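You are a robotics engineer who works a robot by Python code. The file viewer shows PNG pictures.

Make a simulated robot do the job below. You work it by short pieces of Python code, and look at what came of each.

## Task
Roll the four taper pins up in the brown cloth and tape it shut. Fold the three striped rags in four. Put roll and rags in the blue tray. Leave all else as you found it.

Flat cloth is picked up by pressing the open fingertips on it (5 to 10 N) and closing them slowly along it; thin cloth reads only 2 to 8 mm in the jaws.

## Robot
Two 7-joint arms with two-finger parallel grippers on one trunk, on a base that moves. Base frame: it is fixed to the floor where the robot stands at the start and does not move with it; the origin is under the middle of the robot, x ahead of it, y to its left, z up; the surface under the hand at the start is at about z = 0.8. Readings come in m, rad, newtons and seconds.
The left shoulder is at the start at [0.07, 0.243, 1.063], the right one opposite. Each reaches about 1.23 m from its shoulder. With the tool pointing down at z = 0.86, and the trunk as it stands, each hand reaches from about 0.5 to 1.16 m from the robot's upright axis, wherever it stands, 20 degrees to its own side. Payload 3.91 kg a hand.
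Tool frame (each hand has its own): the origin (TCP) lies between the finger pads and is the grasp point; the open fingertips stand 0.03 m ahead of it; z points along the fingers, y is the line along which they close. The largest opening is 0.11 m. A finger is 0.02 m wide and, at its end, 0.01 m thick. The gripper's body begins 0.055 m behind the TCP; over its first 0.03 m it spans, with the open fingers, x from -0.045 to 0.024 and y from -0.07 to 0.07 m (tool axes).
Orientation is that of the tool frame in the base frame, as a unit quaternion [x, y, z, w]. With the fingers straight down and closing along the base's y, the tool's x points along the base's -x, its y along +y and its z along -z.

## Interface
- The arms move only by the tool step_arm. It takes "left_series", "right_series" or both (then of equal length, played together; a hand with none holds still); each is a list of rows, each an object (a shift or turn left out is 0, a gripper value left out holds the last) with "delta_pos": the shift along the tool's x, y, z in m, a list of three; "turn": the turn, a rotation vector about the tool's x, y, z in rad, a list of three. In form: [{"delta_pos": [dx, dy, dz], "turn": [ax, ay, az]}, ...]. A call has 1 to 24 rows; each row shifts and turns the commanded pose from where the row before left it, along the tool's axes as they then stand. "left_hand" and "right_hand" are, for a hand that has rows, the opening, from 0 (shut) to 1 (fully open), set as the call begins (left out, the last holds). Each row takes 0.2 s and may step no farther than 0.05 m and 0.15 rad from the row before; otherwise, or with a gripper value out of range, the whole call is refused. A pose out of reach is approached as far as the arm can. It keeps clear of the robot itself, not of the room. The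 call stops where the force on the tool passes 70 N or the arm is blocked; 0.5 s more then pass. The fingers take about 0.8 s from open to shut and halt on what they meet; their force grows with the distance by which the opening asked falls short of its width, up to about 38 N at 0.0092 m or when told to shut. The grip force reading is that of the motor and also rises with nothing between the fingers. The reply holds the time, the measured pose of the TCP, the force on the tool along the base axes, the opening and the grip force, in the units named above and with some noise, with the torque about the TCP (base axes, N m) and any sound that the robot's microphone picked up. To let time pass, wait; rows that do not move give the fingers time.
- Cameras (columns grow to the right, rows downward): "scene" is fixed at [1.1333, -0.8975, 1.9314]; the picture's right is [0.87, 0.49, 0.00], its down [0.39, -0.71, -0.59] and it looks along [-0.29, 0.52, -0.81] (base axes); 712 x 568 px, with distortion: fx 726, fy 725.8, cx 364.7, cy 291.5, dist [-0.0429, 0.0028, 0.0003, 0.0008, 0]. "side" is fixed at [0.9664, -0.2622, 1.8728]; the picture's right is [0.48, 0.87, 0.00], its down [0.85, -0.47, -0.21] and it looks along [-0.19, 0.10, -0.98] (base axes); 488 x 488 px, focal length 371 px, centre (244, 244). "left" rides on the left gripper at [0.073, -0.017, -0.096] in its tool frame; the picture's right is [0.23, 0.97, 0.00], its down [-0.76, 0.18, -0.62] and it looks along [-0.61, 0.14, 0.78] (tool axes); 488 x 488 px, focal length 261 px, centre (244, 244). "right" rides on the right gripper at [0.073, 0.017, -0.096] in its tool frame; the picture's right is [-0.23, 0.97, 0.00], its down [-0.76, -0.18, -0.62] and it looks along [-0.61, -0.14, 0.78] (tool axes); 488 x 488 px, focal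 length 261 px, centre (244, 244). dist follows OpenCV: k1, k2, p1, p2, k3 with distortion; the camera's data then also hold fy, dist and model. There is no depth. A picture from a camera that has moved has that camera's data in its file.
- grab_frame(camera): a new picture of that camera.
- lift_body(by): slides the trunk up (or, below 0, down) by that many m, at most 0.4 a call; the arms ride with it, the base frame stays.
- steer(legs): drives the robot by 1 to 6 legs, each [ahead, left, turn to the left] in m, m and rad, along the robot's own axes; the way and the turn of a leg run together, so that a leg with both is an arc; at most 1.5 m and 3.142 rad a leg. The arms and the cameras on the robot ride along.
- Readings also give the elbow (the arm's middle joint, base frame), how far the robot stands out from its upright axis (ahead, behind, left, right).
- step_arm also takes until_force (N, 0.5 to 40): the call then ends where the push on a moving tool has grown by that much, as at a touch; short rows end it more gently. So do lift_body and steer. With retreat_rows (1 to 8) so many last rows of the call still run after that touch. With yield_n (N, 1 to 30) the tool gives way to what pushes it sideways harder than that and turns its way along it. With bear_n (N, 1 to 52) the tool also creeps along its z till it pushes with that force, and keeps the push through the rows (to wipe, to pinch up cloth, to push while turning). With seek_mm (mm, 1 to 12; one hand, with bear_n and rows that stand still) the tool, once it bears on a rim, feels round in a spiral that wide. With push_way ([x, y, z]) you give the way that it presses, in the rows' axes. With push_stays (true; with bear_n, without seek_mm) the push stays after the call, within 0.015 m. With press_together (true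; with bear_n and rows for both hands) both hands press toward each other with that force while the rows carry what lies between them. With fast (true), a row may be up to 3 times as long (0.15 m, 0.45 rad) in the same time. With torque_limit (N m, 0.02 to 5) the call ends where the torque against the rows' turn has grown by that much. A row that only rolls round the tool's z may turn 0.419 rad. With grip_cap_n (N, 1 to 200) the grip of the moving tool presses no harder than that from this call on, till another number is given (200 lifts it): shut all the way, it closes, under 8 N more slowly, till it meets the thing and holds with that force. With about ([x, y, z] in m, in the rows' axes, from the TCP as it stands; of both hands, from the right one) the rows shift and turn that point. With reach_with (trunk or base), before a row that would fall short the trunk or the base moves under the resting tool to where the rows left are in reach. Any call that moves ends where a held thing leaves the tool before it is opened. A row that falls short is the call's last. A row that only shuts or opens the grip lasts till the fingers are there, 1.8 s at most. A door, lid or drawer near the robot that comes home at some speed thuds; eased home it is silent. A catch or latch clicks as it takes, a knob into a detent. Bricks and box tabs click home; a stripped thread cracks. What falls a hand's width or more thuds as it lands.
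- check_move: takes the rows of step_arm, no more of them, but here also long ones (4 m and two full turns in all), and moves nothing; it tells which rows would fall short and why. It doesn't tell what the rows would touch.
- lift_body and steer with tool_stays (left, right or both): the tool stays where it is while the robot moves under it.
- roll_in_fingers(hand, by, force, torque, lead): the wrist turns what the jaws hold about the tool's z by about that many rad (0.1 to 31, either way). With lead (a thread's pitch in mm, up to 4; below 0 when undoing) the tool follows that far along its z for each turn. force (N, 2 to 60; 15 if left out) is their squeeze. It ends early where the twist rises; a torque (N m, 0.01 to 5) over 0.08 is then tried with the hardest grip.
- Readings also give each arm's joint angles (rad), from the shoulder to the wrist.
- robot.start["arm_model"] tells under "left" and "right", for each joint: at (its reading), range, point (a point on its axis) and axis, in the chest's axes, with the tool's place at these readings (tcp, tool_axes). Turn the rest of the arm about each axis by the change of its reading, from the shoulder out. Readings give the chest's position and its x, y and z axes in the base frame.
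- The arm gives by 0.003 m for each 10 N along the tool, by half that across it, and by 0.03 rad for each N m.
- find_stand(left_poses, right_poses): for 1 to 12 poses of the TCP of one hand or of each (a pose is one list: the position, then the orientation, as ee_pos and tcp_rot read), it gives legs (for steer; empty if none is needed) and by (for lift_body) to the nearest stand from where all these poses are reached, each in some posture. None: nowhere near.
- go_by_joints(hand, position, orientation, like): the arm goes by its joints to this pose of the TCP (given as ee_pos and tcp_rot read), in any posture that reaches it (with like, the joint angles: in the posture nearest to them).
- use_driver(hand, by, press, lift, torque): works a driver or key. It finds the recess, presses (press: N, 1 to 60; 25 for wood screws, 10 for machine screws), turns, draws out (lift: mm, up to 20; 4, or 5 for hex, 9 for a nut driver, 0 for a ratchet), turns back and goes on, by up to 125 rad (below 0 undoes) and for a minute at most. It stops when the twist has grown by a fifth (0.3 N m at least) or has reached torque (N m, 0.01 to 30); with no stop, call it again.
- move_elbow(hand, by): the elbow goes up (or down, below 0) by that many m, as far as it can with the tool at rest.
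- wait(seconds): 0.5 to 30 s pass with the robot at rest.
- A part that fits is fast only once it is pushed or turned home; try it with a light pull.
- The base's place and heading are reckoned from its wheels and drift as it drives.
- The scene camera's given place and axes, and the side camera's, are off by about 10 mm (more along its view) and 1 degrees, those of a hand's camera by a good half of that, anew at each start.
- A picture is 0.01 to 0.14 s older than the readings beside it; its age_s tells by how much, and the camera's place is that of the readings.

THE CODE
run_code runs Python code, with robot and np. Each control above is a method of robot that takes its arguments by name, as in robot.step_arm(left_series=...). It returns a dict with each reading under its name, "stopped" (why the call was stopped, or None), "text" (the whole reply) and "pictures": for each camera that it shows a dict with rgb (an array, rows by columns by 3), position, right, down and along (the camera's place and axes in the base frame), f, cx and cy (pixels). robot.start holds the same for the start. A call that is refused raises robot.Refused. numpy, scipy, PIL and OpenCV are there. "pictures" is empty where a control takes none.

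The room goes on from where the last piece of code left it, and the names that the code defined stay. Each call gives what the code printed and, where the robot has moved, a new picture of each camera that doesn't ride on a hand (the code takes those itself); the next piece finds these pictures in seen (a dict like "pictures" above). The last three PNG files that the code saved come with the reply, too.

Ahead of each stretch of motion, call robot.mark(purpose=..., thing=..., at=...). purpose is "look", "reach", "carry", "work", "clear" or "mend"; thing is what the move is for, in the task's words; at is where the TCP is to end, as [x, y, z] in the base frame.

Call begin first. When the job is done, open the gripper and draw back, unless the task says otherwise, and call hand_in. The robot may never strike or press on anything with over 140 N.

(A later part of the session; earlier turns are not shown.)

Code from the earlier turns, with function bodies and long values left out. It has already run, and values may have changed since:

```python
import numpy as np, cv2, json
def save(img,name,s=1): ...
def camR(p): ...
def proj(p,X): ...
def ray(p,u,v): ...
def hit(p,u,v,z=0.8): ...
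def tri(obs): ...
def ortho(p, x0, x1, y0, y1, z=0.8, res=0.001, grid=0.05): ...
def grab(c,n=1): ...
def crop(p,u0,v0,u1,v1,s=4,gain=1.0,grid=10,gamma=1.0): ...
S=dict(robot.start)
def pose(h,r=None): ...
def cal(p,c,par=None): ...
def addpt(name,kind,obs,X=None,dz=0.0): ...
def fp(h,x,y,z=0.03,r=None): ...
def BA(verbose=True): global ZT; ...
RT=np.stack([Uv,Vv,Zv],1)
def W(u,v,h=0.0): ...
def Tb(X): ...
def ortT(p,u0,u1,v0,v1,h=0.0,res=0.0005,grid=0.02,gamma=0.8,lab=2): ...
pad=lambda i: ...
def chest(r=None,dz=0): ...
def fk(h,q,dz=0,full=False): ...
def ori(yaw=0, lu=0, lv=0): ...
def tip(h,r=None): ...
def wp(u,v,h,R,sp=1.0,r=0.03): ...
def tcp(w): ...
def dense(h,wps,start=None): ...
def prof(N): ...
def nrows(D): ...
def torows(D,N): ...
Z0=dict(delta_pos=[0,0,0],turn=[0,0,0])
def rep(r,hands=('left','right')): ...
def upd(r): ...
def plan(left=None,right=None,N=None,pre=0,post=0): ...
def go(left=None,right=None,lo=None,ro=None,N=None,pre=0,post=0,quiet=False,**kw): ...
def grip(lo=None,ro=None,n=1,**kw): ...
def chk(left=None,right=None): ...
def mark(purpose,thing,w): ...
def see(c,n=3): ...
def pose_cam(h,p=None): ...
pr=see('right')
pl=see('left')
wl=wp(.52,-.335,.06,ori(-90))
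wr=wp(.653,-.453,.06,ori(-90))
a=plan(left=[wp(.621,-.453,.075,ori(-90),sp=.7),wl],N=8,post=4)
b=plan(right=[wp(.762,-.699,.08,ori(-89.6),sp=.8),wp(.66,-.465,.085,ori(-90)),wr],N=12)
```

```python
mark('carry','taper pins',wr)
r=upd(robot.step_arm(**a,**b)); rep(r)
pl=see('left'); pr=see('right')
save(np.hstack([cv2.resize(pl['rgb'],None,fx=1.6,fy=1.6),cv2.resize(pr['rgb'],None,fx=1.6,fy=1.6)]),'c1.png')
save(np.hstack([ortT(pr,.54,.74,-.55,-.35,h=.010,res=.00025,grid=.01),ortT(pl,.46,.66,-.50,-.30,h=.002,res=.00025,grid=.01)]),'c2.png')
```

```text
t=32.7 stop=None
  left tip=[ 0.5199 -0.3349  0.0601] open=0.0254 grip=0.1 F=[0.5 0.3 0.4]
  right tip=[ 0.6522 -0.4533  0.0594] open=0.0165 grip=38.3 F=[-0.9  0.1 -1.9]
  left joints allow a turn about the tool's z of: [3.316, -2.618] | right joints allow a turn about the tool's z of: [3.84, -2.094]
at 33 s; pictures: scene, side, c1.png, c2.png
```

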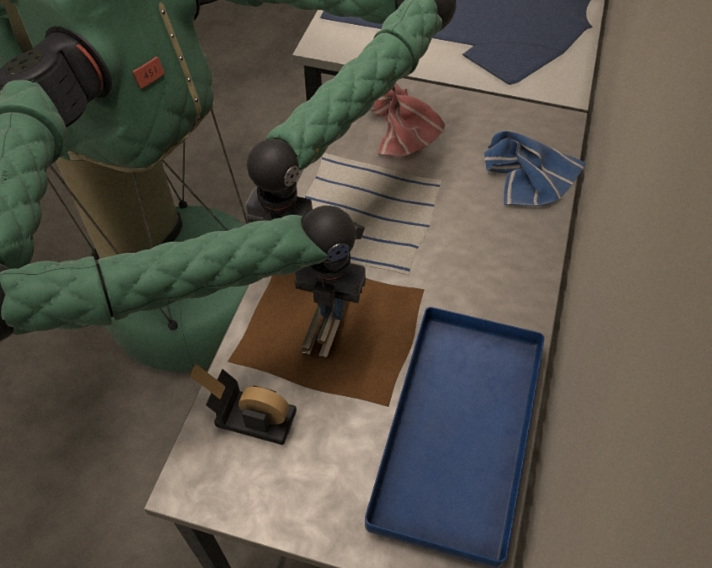

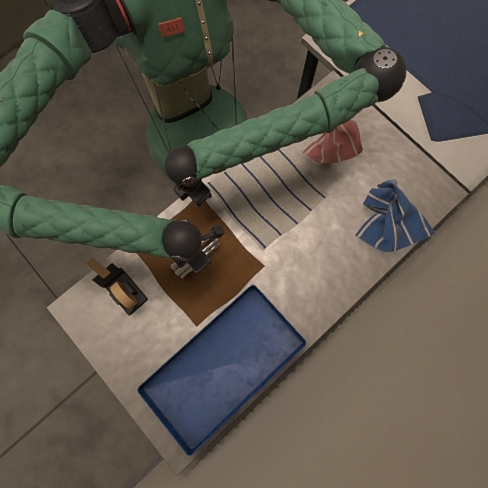

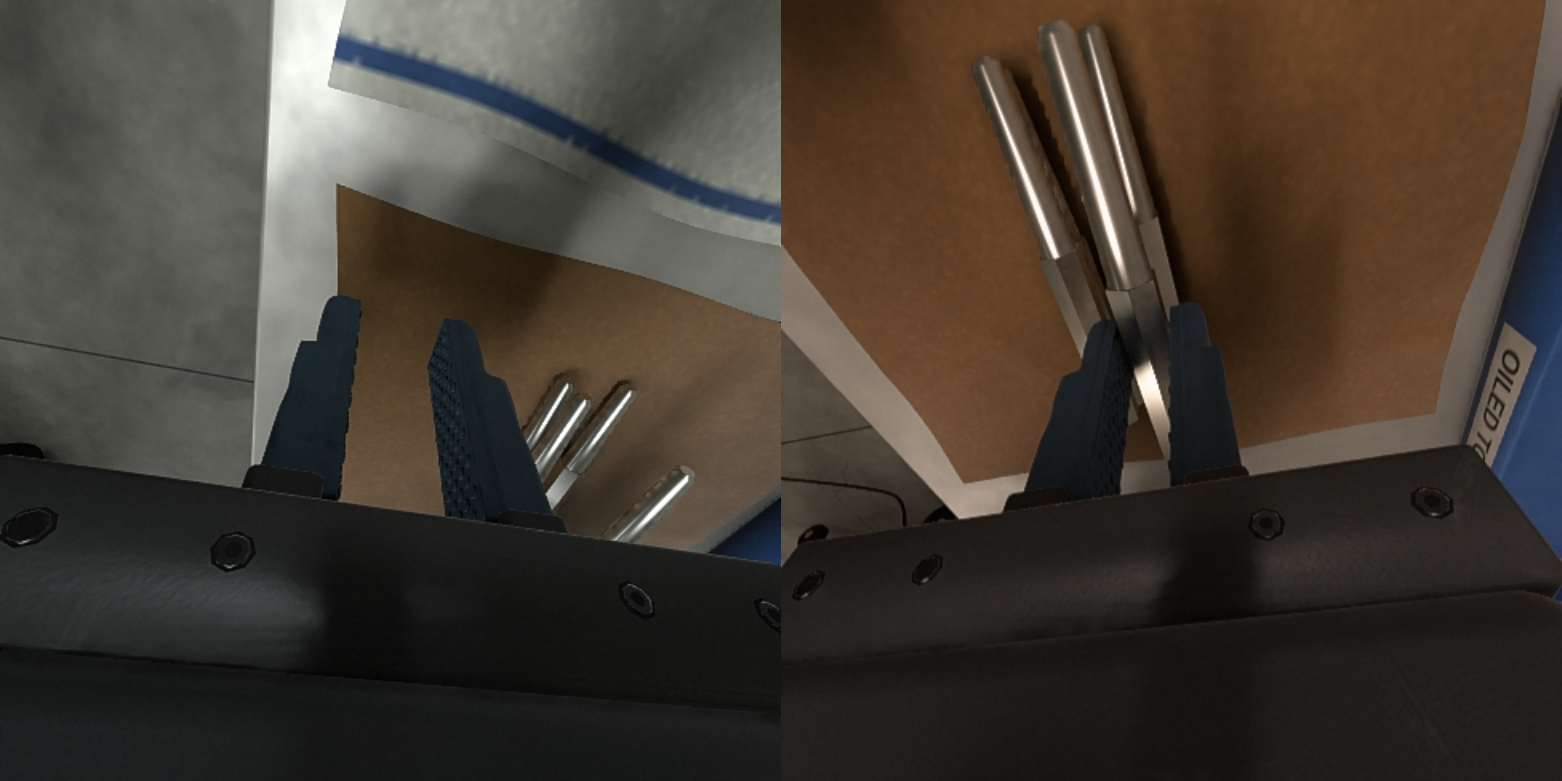

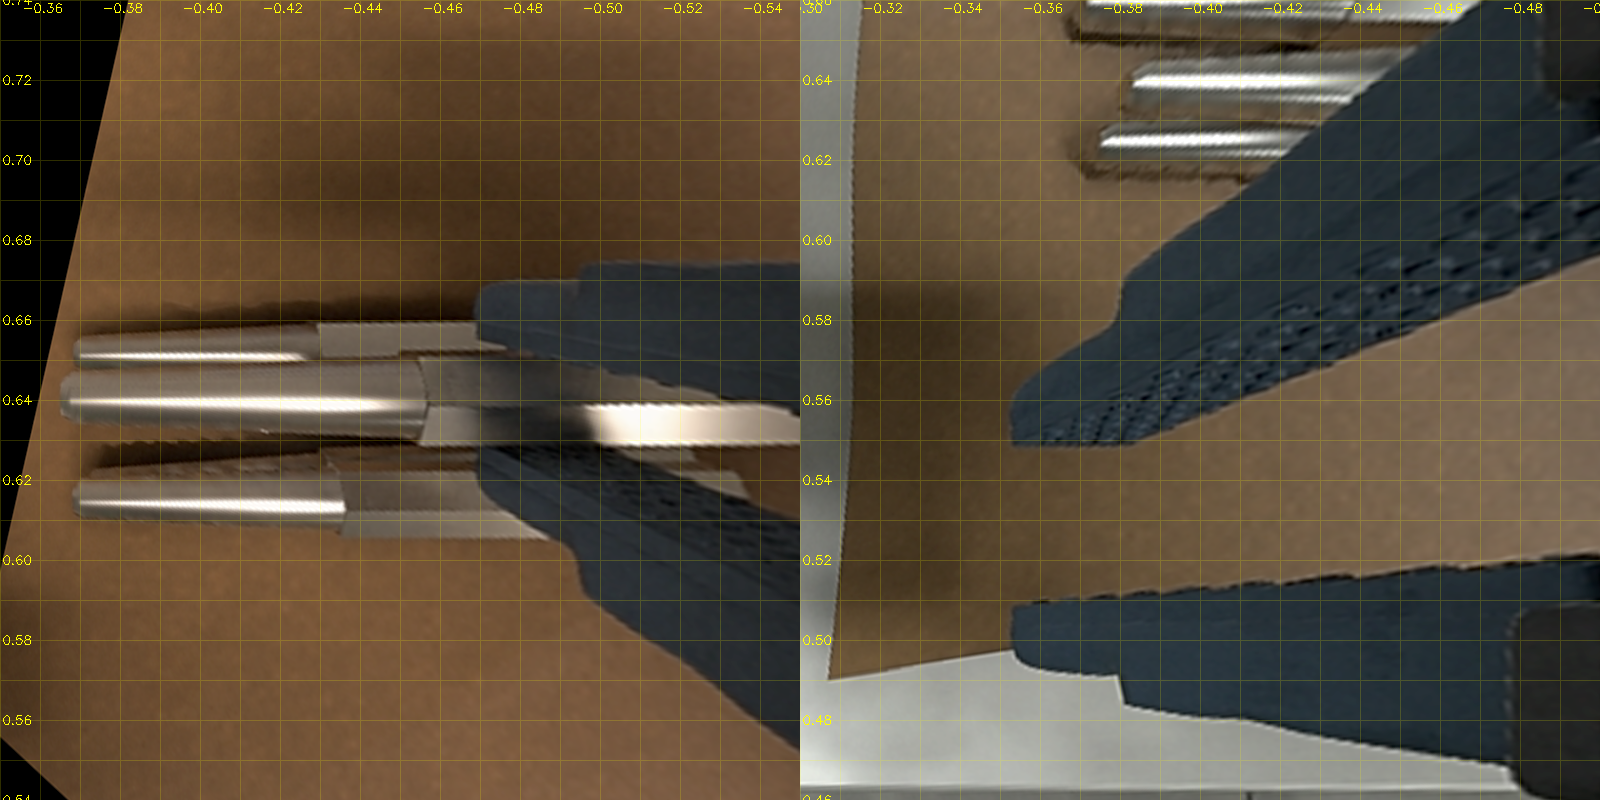

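```python
wr=wp(.652,-.453,.0195,ori(-90),sp=.3)
mark('carry','taper pins',wr)
r=go(right=[wp(.652,-.453,.03,ori(-90),sp=.5,r=0),wr])
if abs(S['right_ft_force'][2])<6:
    grip(ro=.0215)
    wr=wp(.636,-.453,.043,ori(-90),sp=.4)
    mark('reach','taper pins',wp(.636,-.453,.007,ori(-90)))
    go(right=[wp(.652,-.453,.043,ori(-90),sp=.5,r=.004),wr])
pr=see('right'); pl=see('left')
save(np.hstack([cv2.resize(pl['rgb'],None,fx=1.6,fy=1.6),cv2.resize(pr['rgb'],None,fx=1.6,fy=1.6)]),'c1.png')
```

```text
t=34.0 stop=None
  right tip=[ 0.6525 -0.4525  0.02  ] open=0.0165 grip=38.1 F=[-0.1 -0.2 -0.6]
  right joints allow a turn about the tool's z of: [3.84, -2.094]
t=34.6 stop=None
  right tip=[ 0.6526 -0.4527  0.0203] open=0.0213 grip=0.0 F=[-0.3 -0.   0.5]
  right joints allow a turn about the tool's z of: [3.84, -2.094]
t=35.6 stop=None
  right tip=[ 0.6359 -0.4532  0.0422] open=0.0213 grip=0.0 F=[-0.6 -0.2  0.3]
  right joints allow a turn about the tool's z of: [3.84, -2.094]
at 36 s; pictures: scene, side, c1.png
```

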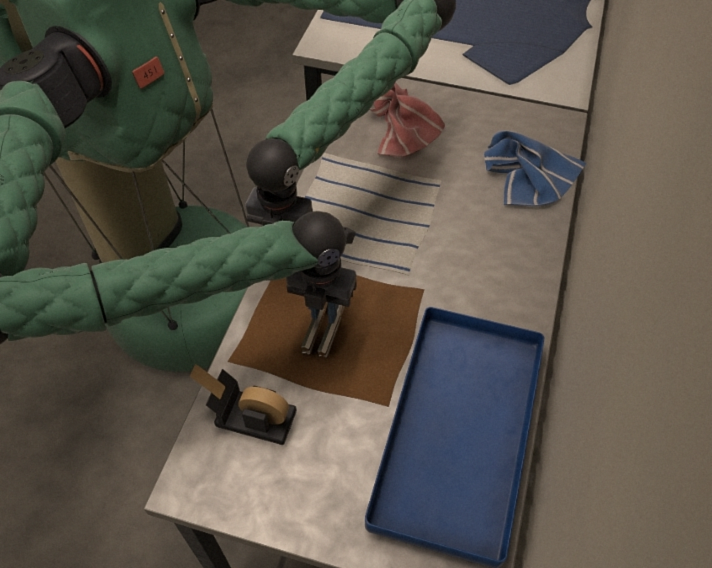

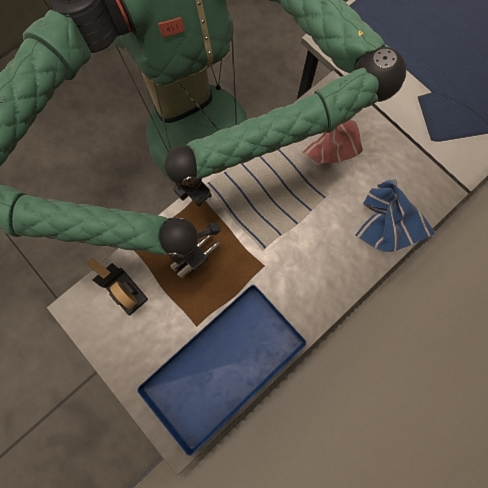

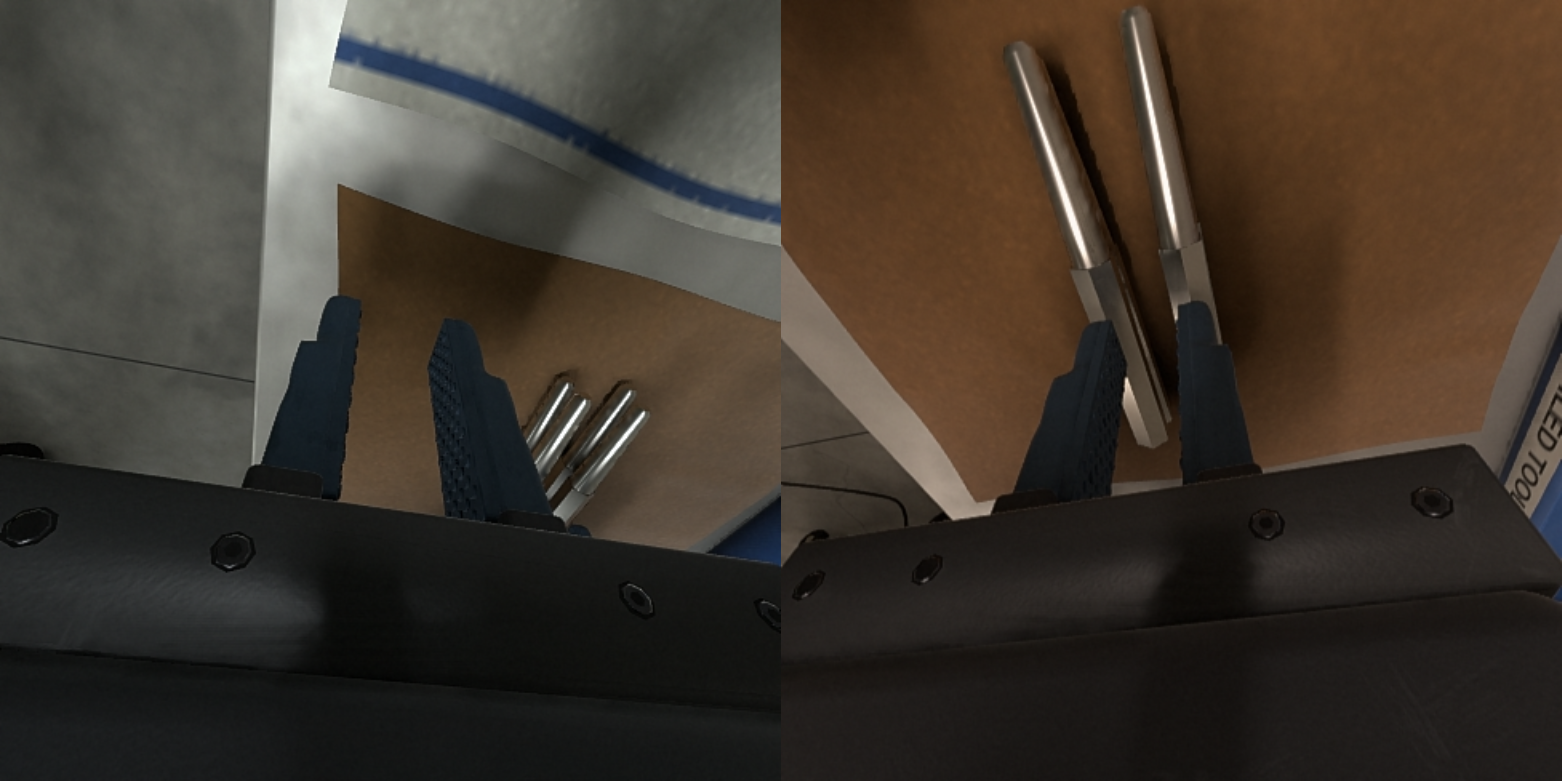

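```python
wr=wp(.636,-.453,.0075,ori(-90),sp=.4)
mark('work','taper pins',wr)
r=go(right=[wr],ro=.066,pre=2,until_force=5)
if not r['stopped']:
    grip(ro=0,grip_cap_n=7)
pr=see('right'); pl=see('left')
save(np.hstack([cv2.resize(pl['rgb'],None,fx=1.6,fy=1.6),cv2.resize(pr['rgb'],None,fx=1.6,fy=1.6)]),'c1.png')
ps=see('scene'); pd=see('side')
save(np.hstack([ortT(ps,.46,.82,-.62,-.26,h=.002,res=.0005),ortT(pd,.46,.82,-.62,-.26,h=.002,res=.0005)]),'c2.png')
```

```text
t=38.1 stop=None
  right tip=[ 0.6363 -0.4531  0.0077] open=0.0656 grip=0.1 F=[-0.6 -0.2 -0.1]
  right joints allow a turn about the tool's z of: [3.84, -2.094]
t=43.2 stop=None
  right tip=[ 0.6353 -0.4531  0.0078] open=0.0340 grip=6.2 F=[-2.   0.2 -0.6]
  right joints allow a turn about the tool's z of: [3.84, -2.094]
at 47 s; pictures: scene, side, c1.png, c2.png
```

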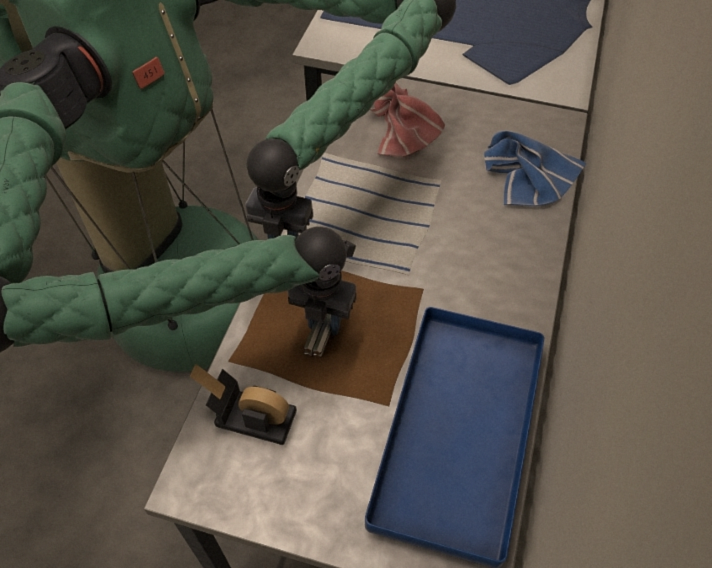

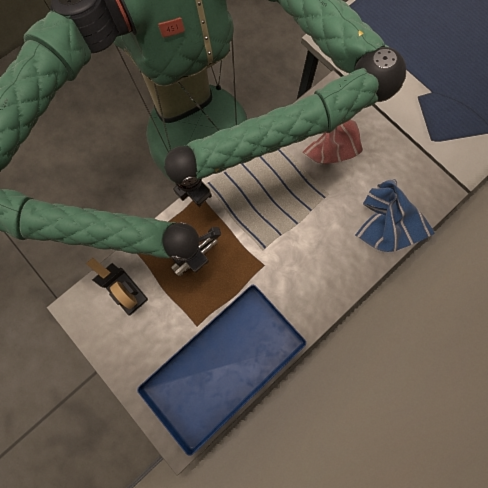

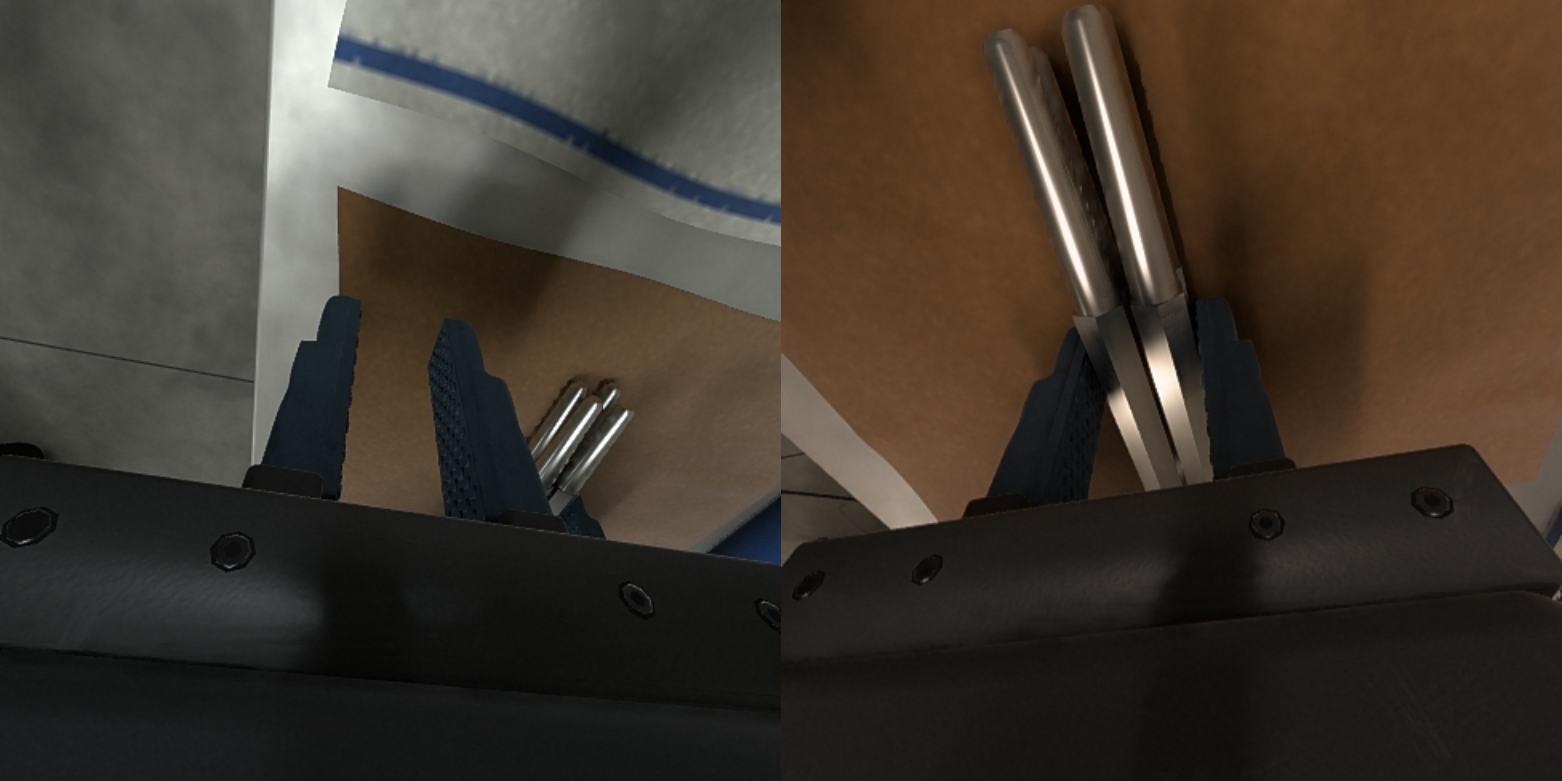

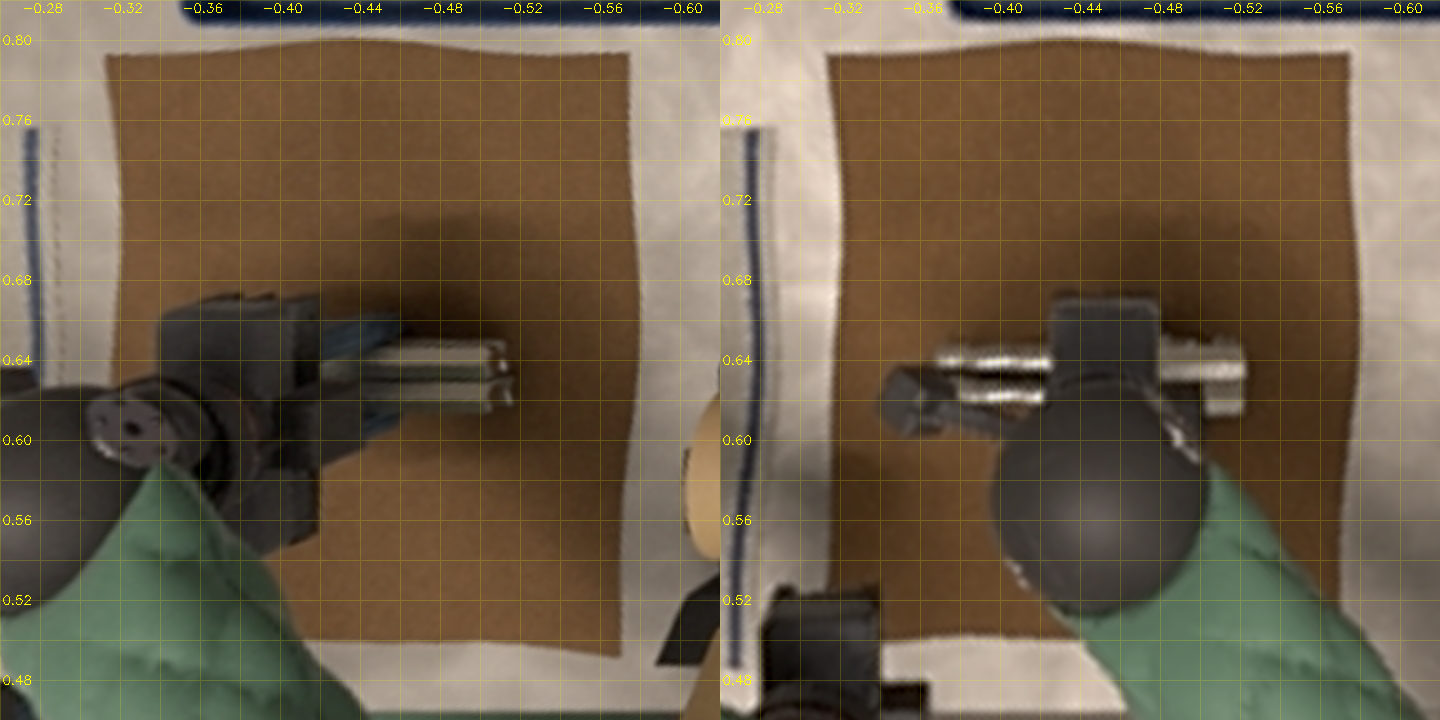

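```python
VC=-.442
def both(u,h,lu,sep=.085,yaw=0): return wp(u,VC+sep,h,ori(yaw,lu)),wp(u,VC-sep,h,ori(yaw,lu))
for sep in (.075,.085,.095):
    seq=[both(.505,.05,0,sep+.01),both(.505,0,0,sep),both(.56,.06,30,sep),both(.59,.04,45,sep),both(.595,.04,60,sep)]
    print(sep); chk(left=[s[0] for s in seq],right=[s[1] for s in seq])
print('tail')
seq=[both(.79,.05,0,.095),both(.79,0,0),both(.62,.2,-20),both(.50,.03,-45)]
chk(left=[s[0] for s in seq],right=[s[1] for s in seq])
print(S['left_joint angles'],S['right_joint angles'],S['left_elbow'],S['right_elbow'])
```

```text
0.075
every row is in reach
0.085
every row is in reach
0.095
every row is in reach
tail
every row is in reach
[1.682, 0.159, -1.635, 1.883, 1.648, -1.494, 0.379] [1.766, 0.988, -1.873, 1.953, -1.522, 1.401, -0.846] [0.607, 0.291, 1.12] [0.393, -0.674, 1.115]
at 49 s; pictures: scene, side
```

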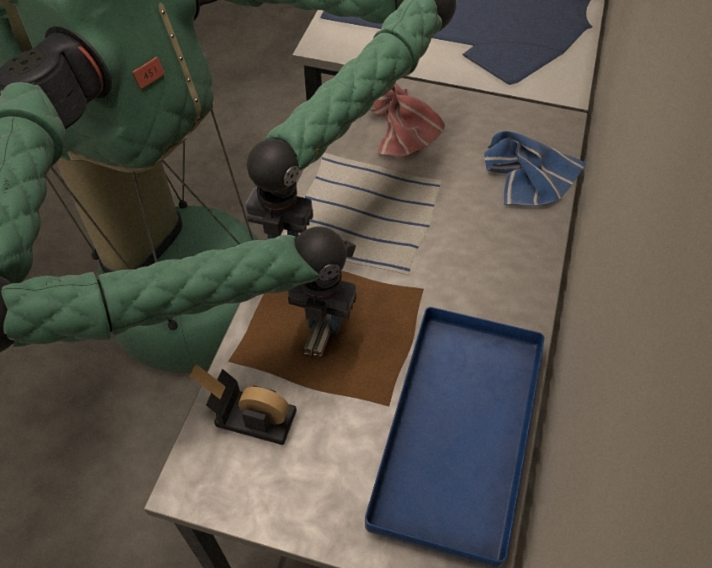

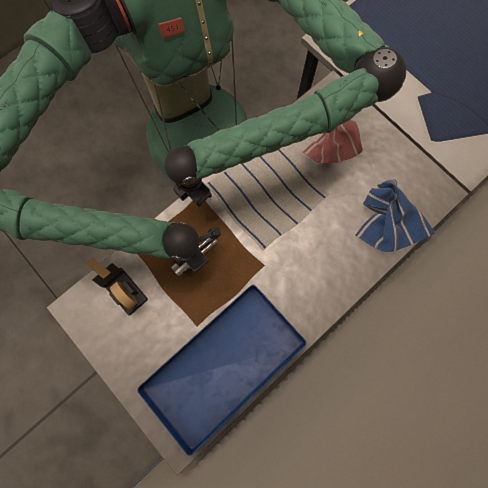

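```python
UB=.590
wr=wp(UB,-.453,.0085,ori(-90),sp=.25); wl=wp(.50,-.315,.06,ori(0))
a=plan(right=[wp(.6353,-.453,.017,ori(-90),sp=.25,r=.005),wp(UB,-.453,.017,ori(-90),sp=.3,r=.005),wr],N=10,pre=3)
b=plan(left=[wl],N=13)
print(len(a['right_series']),len(b['left_series']))
c=robot.check_move(**a,**b); print(c['text'])
if 'every row' in c['text']:
    mark('carry','taper pins',wr)
    r=upd(robot.step_arm(**a,**b,right_hand=0,left_hand=.045/.11,grip_cap_n=200)); rep(r)
pr=see('right'); pl=see('left')
save(np.hstack([cv2.resize(pl['rgb'],None,fx=1.6,fy=1.6),cv2.resize(pr['rgb'],None,fx=1.6,fy=1.6)]),'c1.png')
```

```text
13 13
every row is in reach
t=54.3 stop=None
  left tip=[ 0.5002 -0.3148  0.0598] open=0.0454 grip=0.0 F=[0.1 0.1 0.2]
  right tip=[ 0.5894 -0.4526  0.0104] open=0.0311 grip=38.3 F=[-2.3  0.4  4.5]
  left joints allow a turn about the tool's z of: [4.887, -1.047] | right joints allow a turn about the tool's z of: [3.84, -2.094]
at 56 s; pictures: scene, side, c1.png
```

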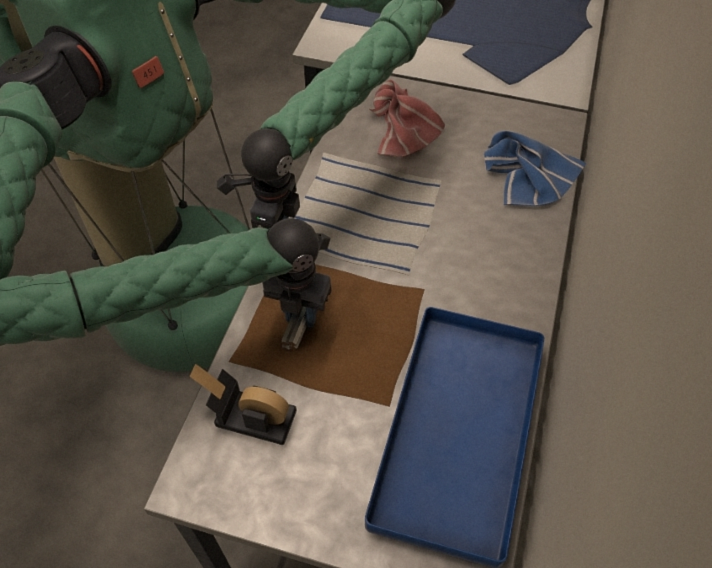

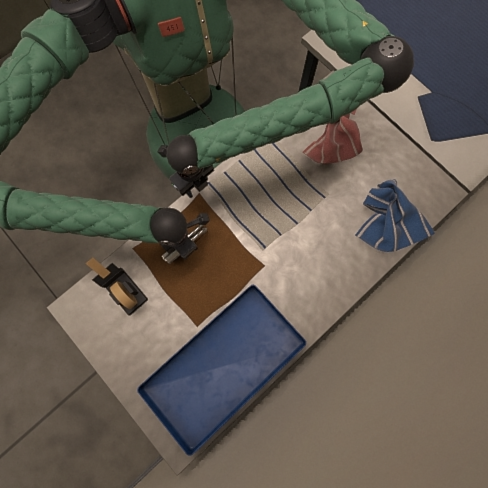

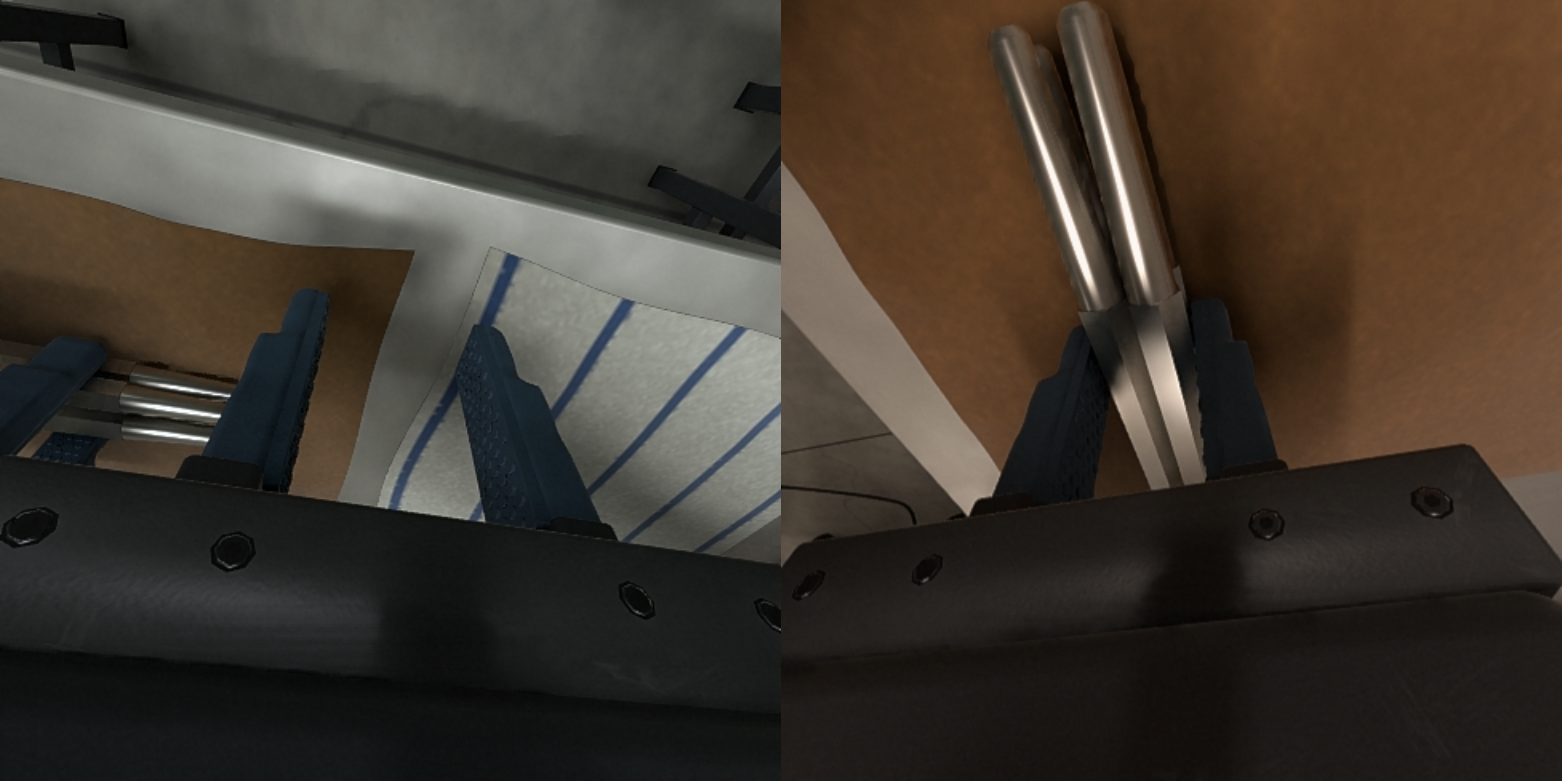

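```python
mark('clear','taper pins',wp(.5894,-.4526,.06,ori(-90)))
grip(ro=.040)
wl=wp(.503,VC+.088,.02,ori(0)); wr=wp(.503,VC-.088,.02,ori(0))
mark('reach','brown cloth',wr)
a=plan(right=[wp(.5894,-.4526,.065,ori(-90),sp=.6,r=.015),wp(.51,-.53,.065,ori(-8),r=.02),wr]); n=len(a['right_series'])
b=plan(left=[wl],N=6,pre=n-6)
c=robot.check_move(**a,**b); print(n,c['text'])
if 'every row' in c['text']:
    r=upd(robot.step_arm(**a,**b,left_hand=.04/.11)); rep(r)
pr=see('right'); pl=see('left')
save(np.hstack([cv2.resize(pr['rgb'],None,fx=1.6,fy=1.6),cv2.resize(pl['rgb'],None,fx=1.6,fy=1.6)]),'c1.png')
save(np.hstack([ortT(pl,.46,.66,-.46,-.28,h=.001,res=.00025,grid=.01),ortT(pr,.46,.66,-.61,-.43,h=.001,res=.00025,grid=.01)]),'c2.png')
```

```text
t=57.0 stop=None
  right tip=[ 0.5897 -0.4532  0.0108] open=0.0400 grip=0.0 F=[-0.2  0.5  0.3]
  right joints allow a turn about the tool's z of: [3.84, -2.094]
14 every row is in reach
t=60.4 stop=None
  left tip=[ 0.5023 -0.3539  0.02  ] open=0.0405 grip=0.1 F=[-0.2  0.4  0.3]
  right tip=[ 0.5032 -0.5288  0.0176] open=0.0400 grip=0.2 F=[-0.2  0.4  0.3]
  left joints allow a turn about the tool's z of: [4.887, -1.047] | right joints allow a turn about the tool's z of: [5.411, -0.349]
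at 60 s; pictures: scene, side, c1.png, c2.png
```

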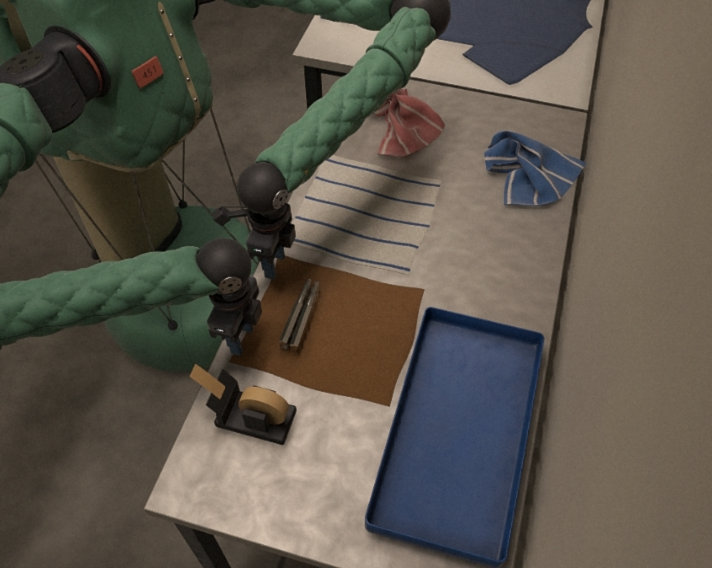

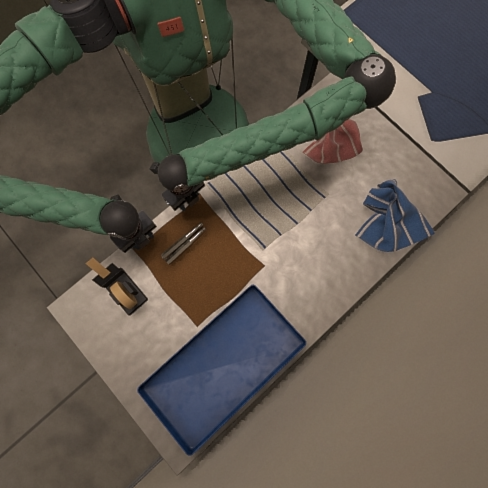

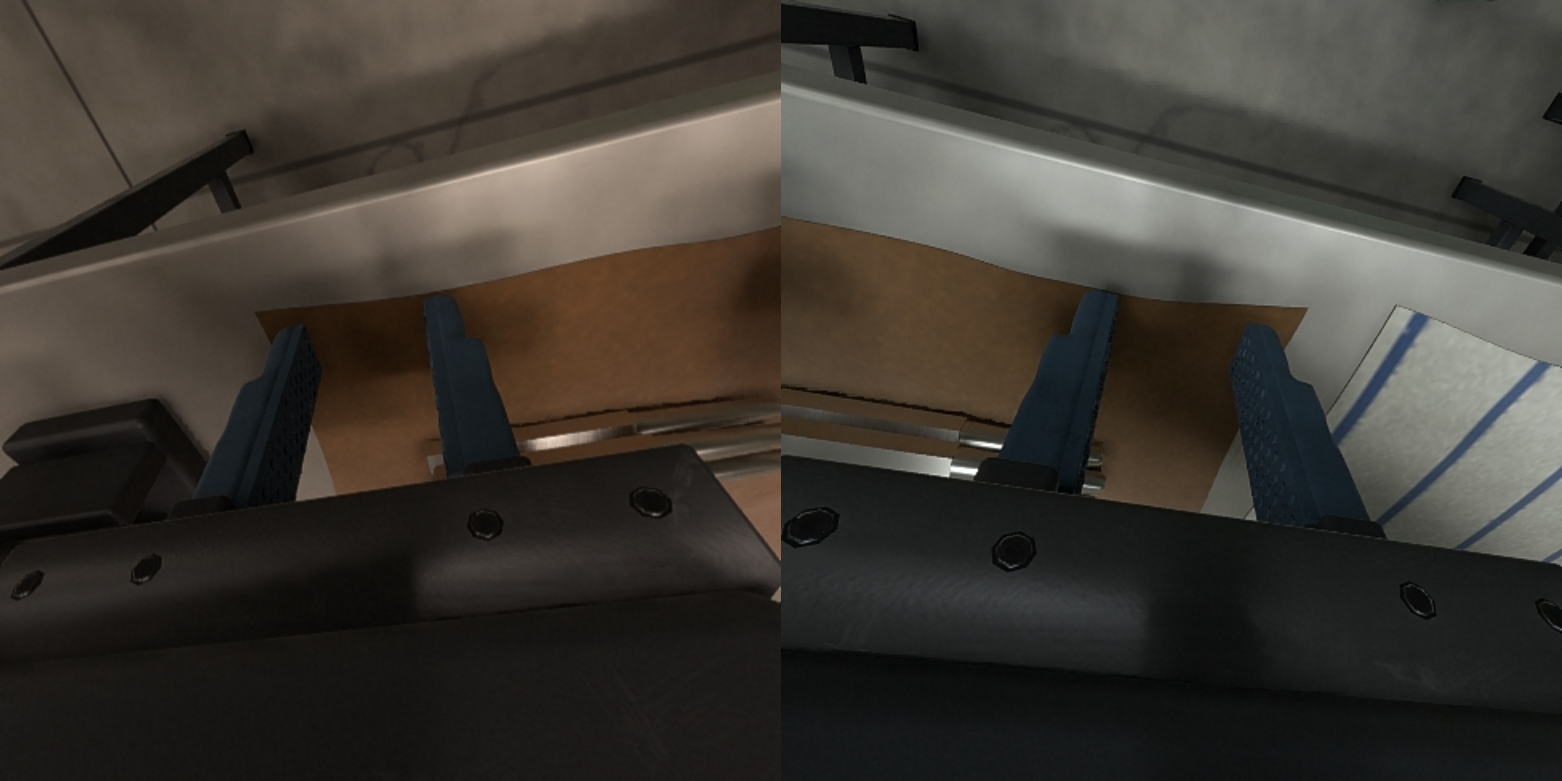

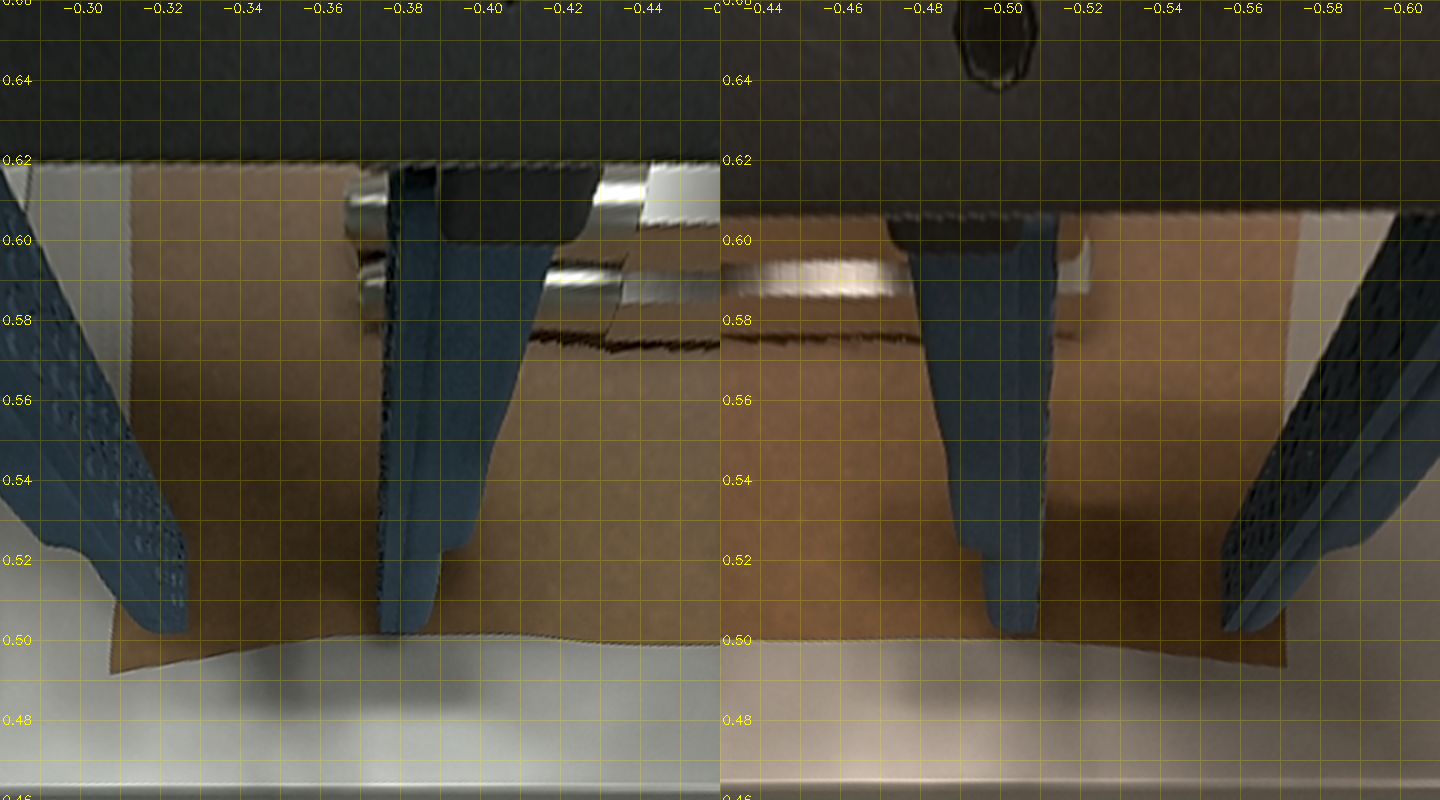

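```python
def both_pics(name='c1.png',s=1.6):
    global pl,pr
    pr=see('right'); pl=see('left')
    save(np.hstack([cv2.resize(pr['rgb'],None,fx=s,fy=s),cv2.resize(pl['rgb'],None,fx=s,fy=s)]),name)
def shift_rows(h,d,n):
    P,R=pose(h); dd=R.inv().apply(RT@np.array(d,float))/n
    return [dict(delta_pos=dd.tolist(),turn=[0,0,0])]*n
wl=wp(.505,VC+.088,.004,ori(0),sp=.3); wr=wp(.505,VC-.088,.004,ori(0),sp=.3)
mark('reach','brown cloth',wr)
go(left=[wl],right=[wr])
r=upd(robot.step_arm(left_series=[Z0]*4,right_series=[Z0]*4,bear_n=6)); rep(r)
both_pics('c1.png')
r=upd(robot.step_arm(left_series=shift_rows('left',[0,-.012,0],20),right_series=shift_rows('right',[0,.012,0],20),left_hand=0,right_hand=0,bear_n=6,grip_cap_n=7.5)); rep(r)
both_pics('c2.png')
```

```text
t=62.0 stop=None
  left tip=[ 0.5053 -0.3541  0.0043] open=0.0405 grip=0.1 F=[-0.1 -0.1  1.9]
  right tip=[ 0.505  -0.5303  0.0045] open=0.0400 grip=0.0 F=[-0.9  0.3  1.9]
  left joints allow a turn about the tool's z of: [4.887, -1.047] | right joints allow a turn about the tool's z of: [5.411, -0.349]
t=62.9 stop=None
  left tip=[ 0.5055 -0.3539  0.0042] open=0.0405 grip=0.1 F=[-0.5  0.   6.5]
  right tip=[ 0.5052 -0.5304  0.0043] open=0.0400 grip=0.0 F=[-1.9  0.2  7.2]
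  left joints allow a turn about the tool's z of: [4.887, -1.047] | right joints allow a turn about the tool's z of: [5.411, -0.349]
t=69.7 stop=None
  left tip=[ 0.5061 -0.3665  0.0041] open=0.0022 grip=8.8 F=[-0.1  1.7  8. ]
  right tip=[ 0.5056 -0.5186  0.0044] open=0.0019 grip=8.9 F=[-1.  -1.   4.7]
  left joints allow a turn about the tool's z of: [4.887, -1.047] | right joints allow a turn about the tool's z of: [5.411, -0.524]
at 70 s; pictures: scene, side, c1.png, c2.png
```

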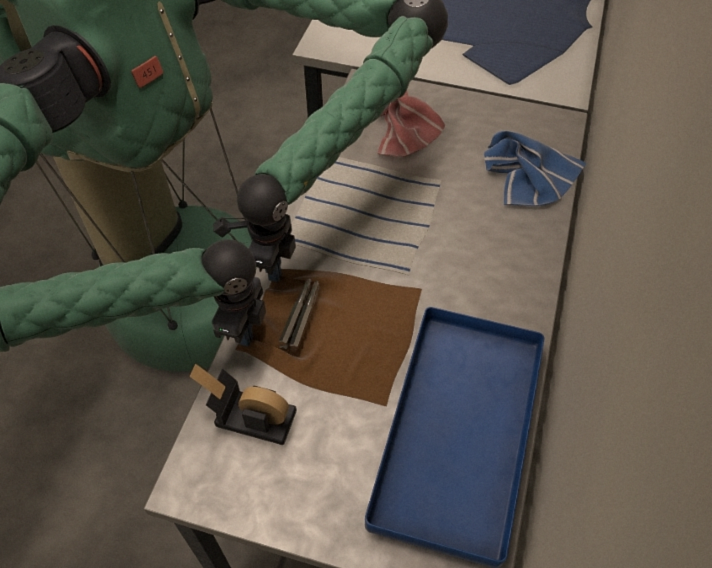

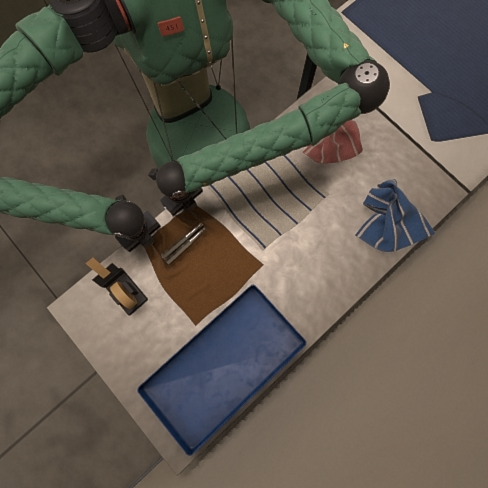

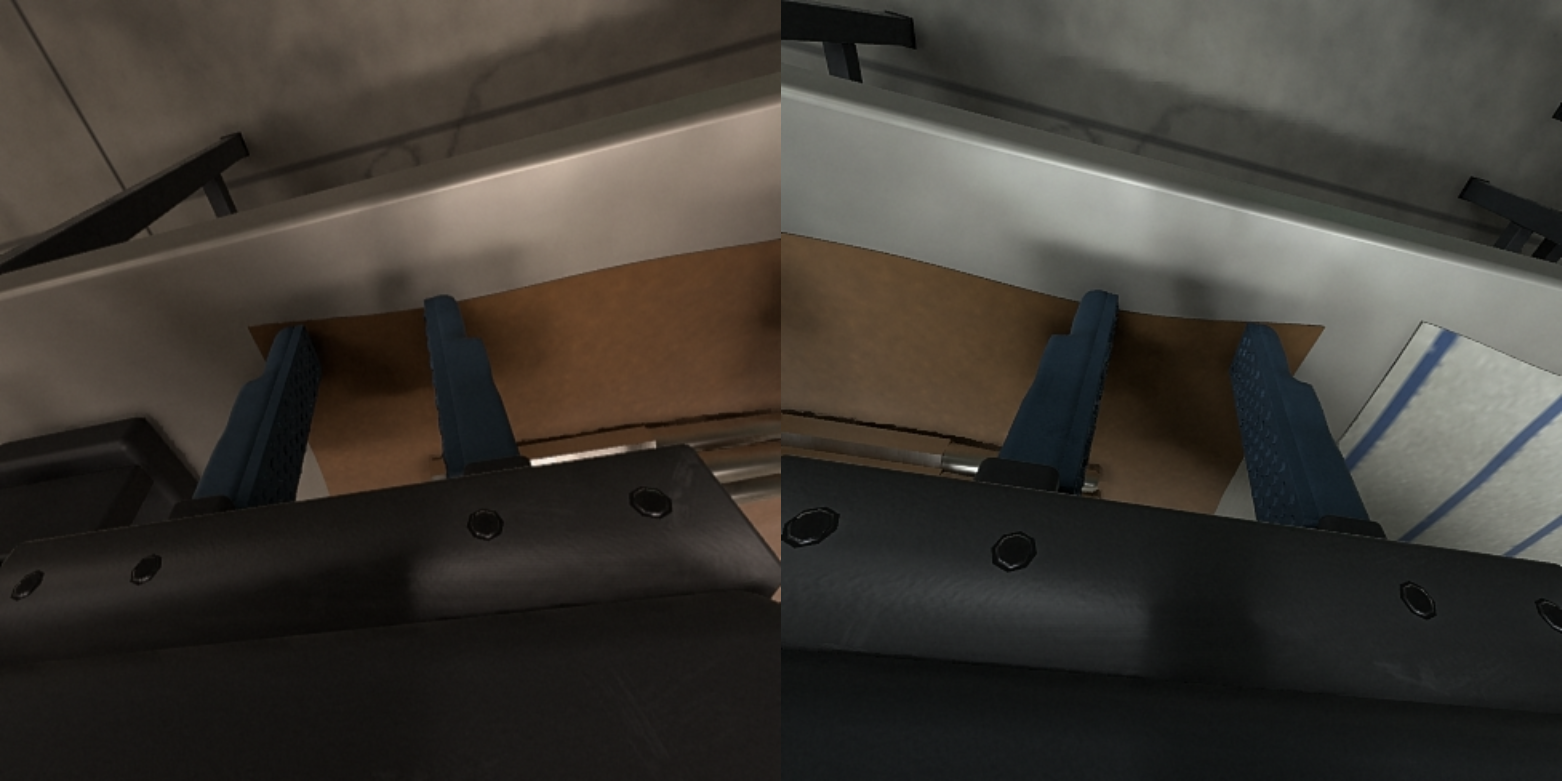

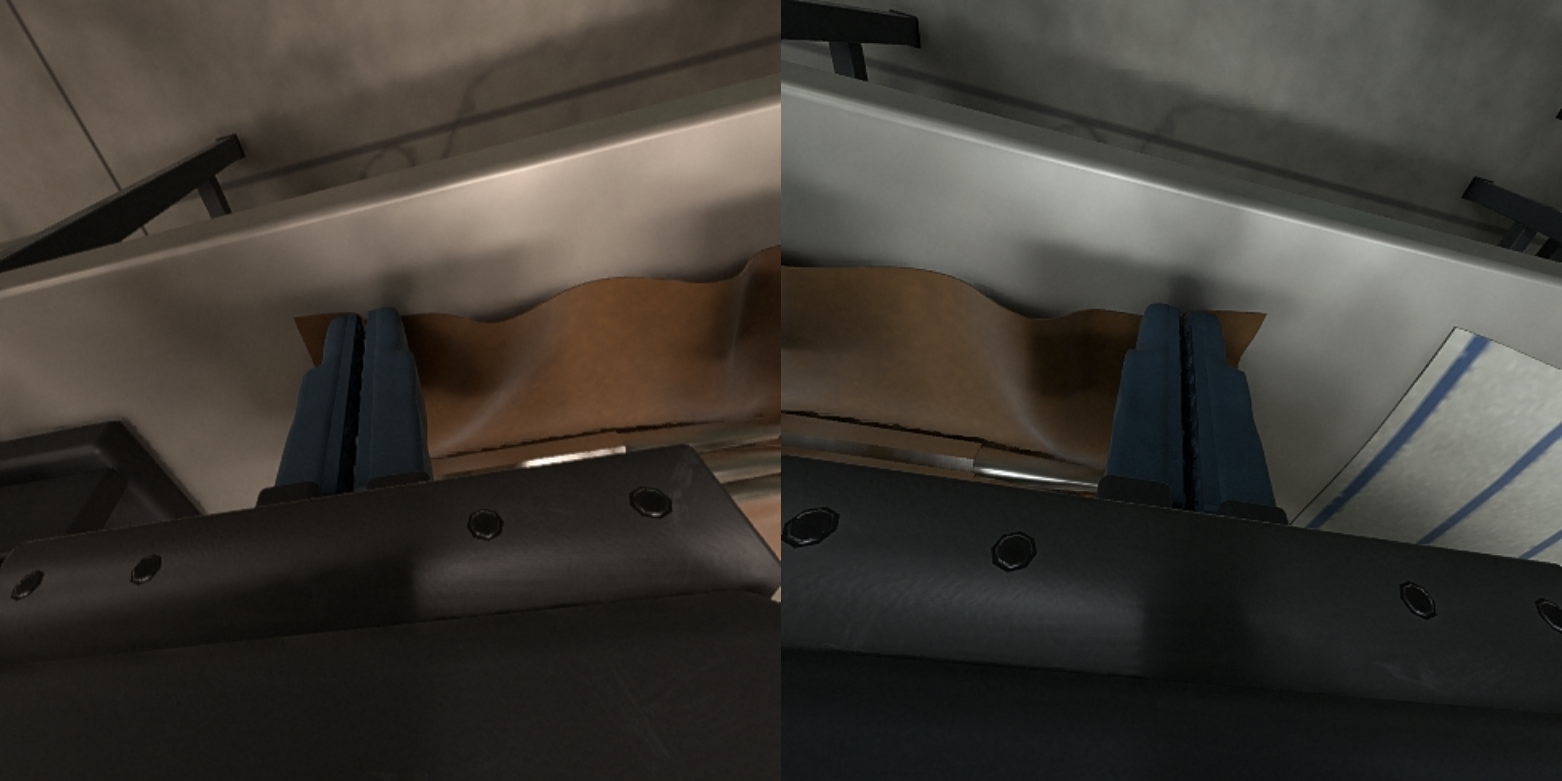

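```python
save(np.hstack([crop(pr,170,170,300,310,s=6,gamma=.5,grid=0),crop(pl,190,170,320,310,s=6,gamma=.5,grid=0)]),'c1.png')
ps=see('scene'); pd=see('side')
save(crop(ps,200,230,440,420,s=5,gamma=.6),'c2.png')
```

```text
at 70 s; pictures: c1.png, c2.png
```

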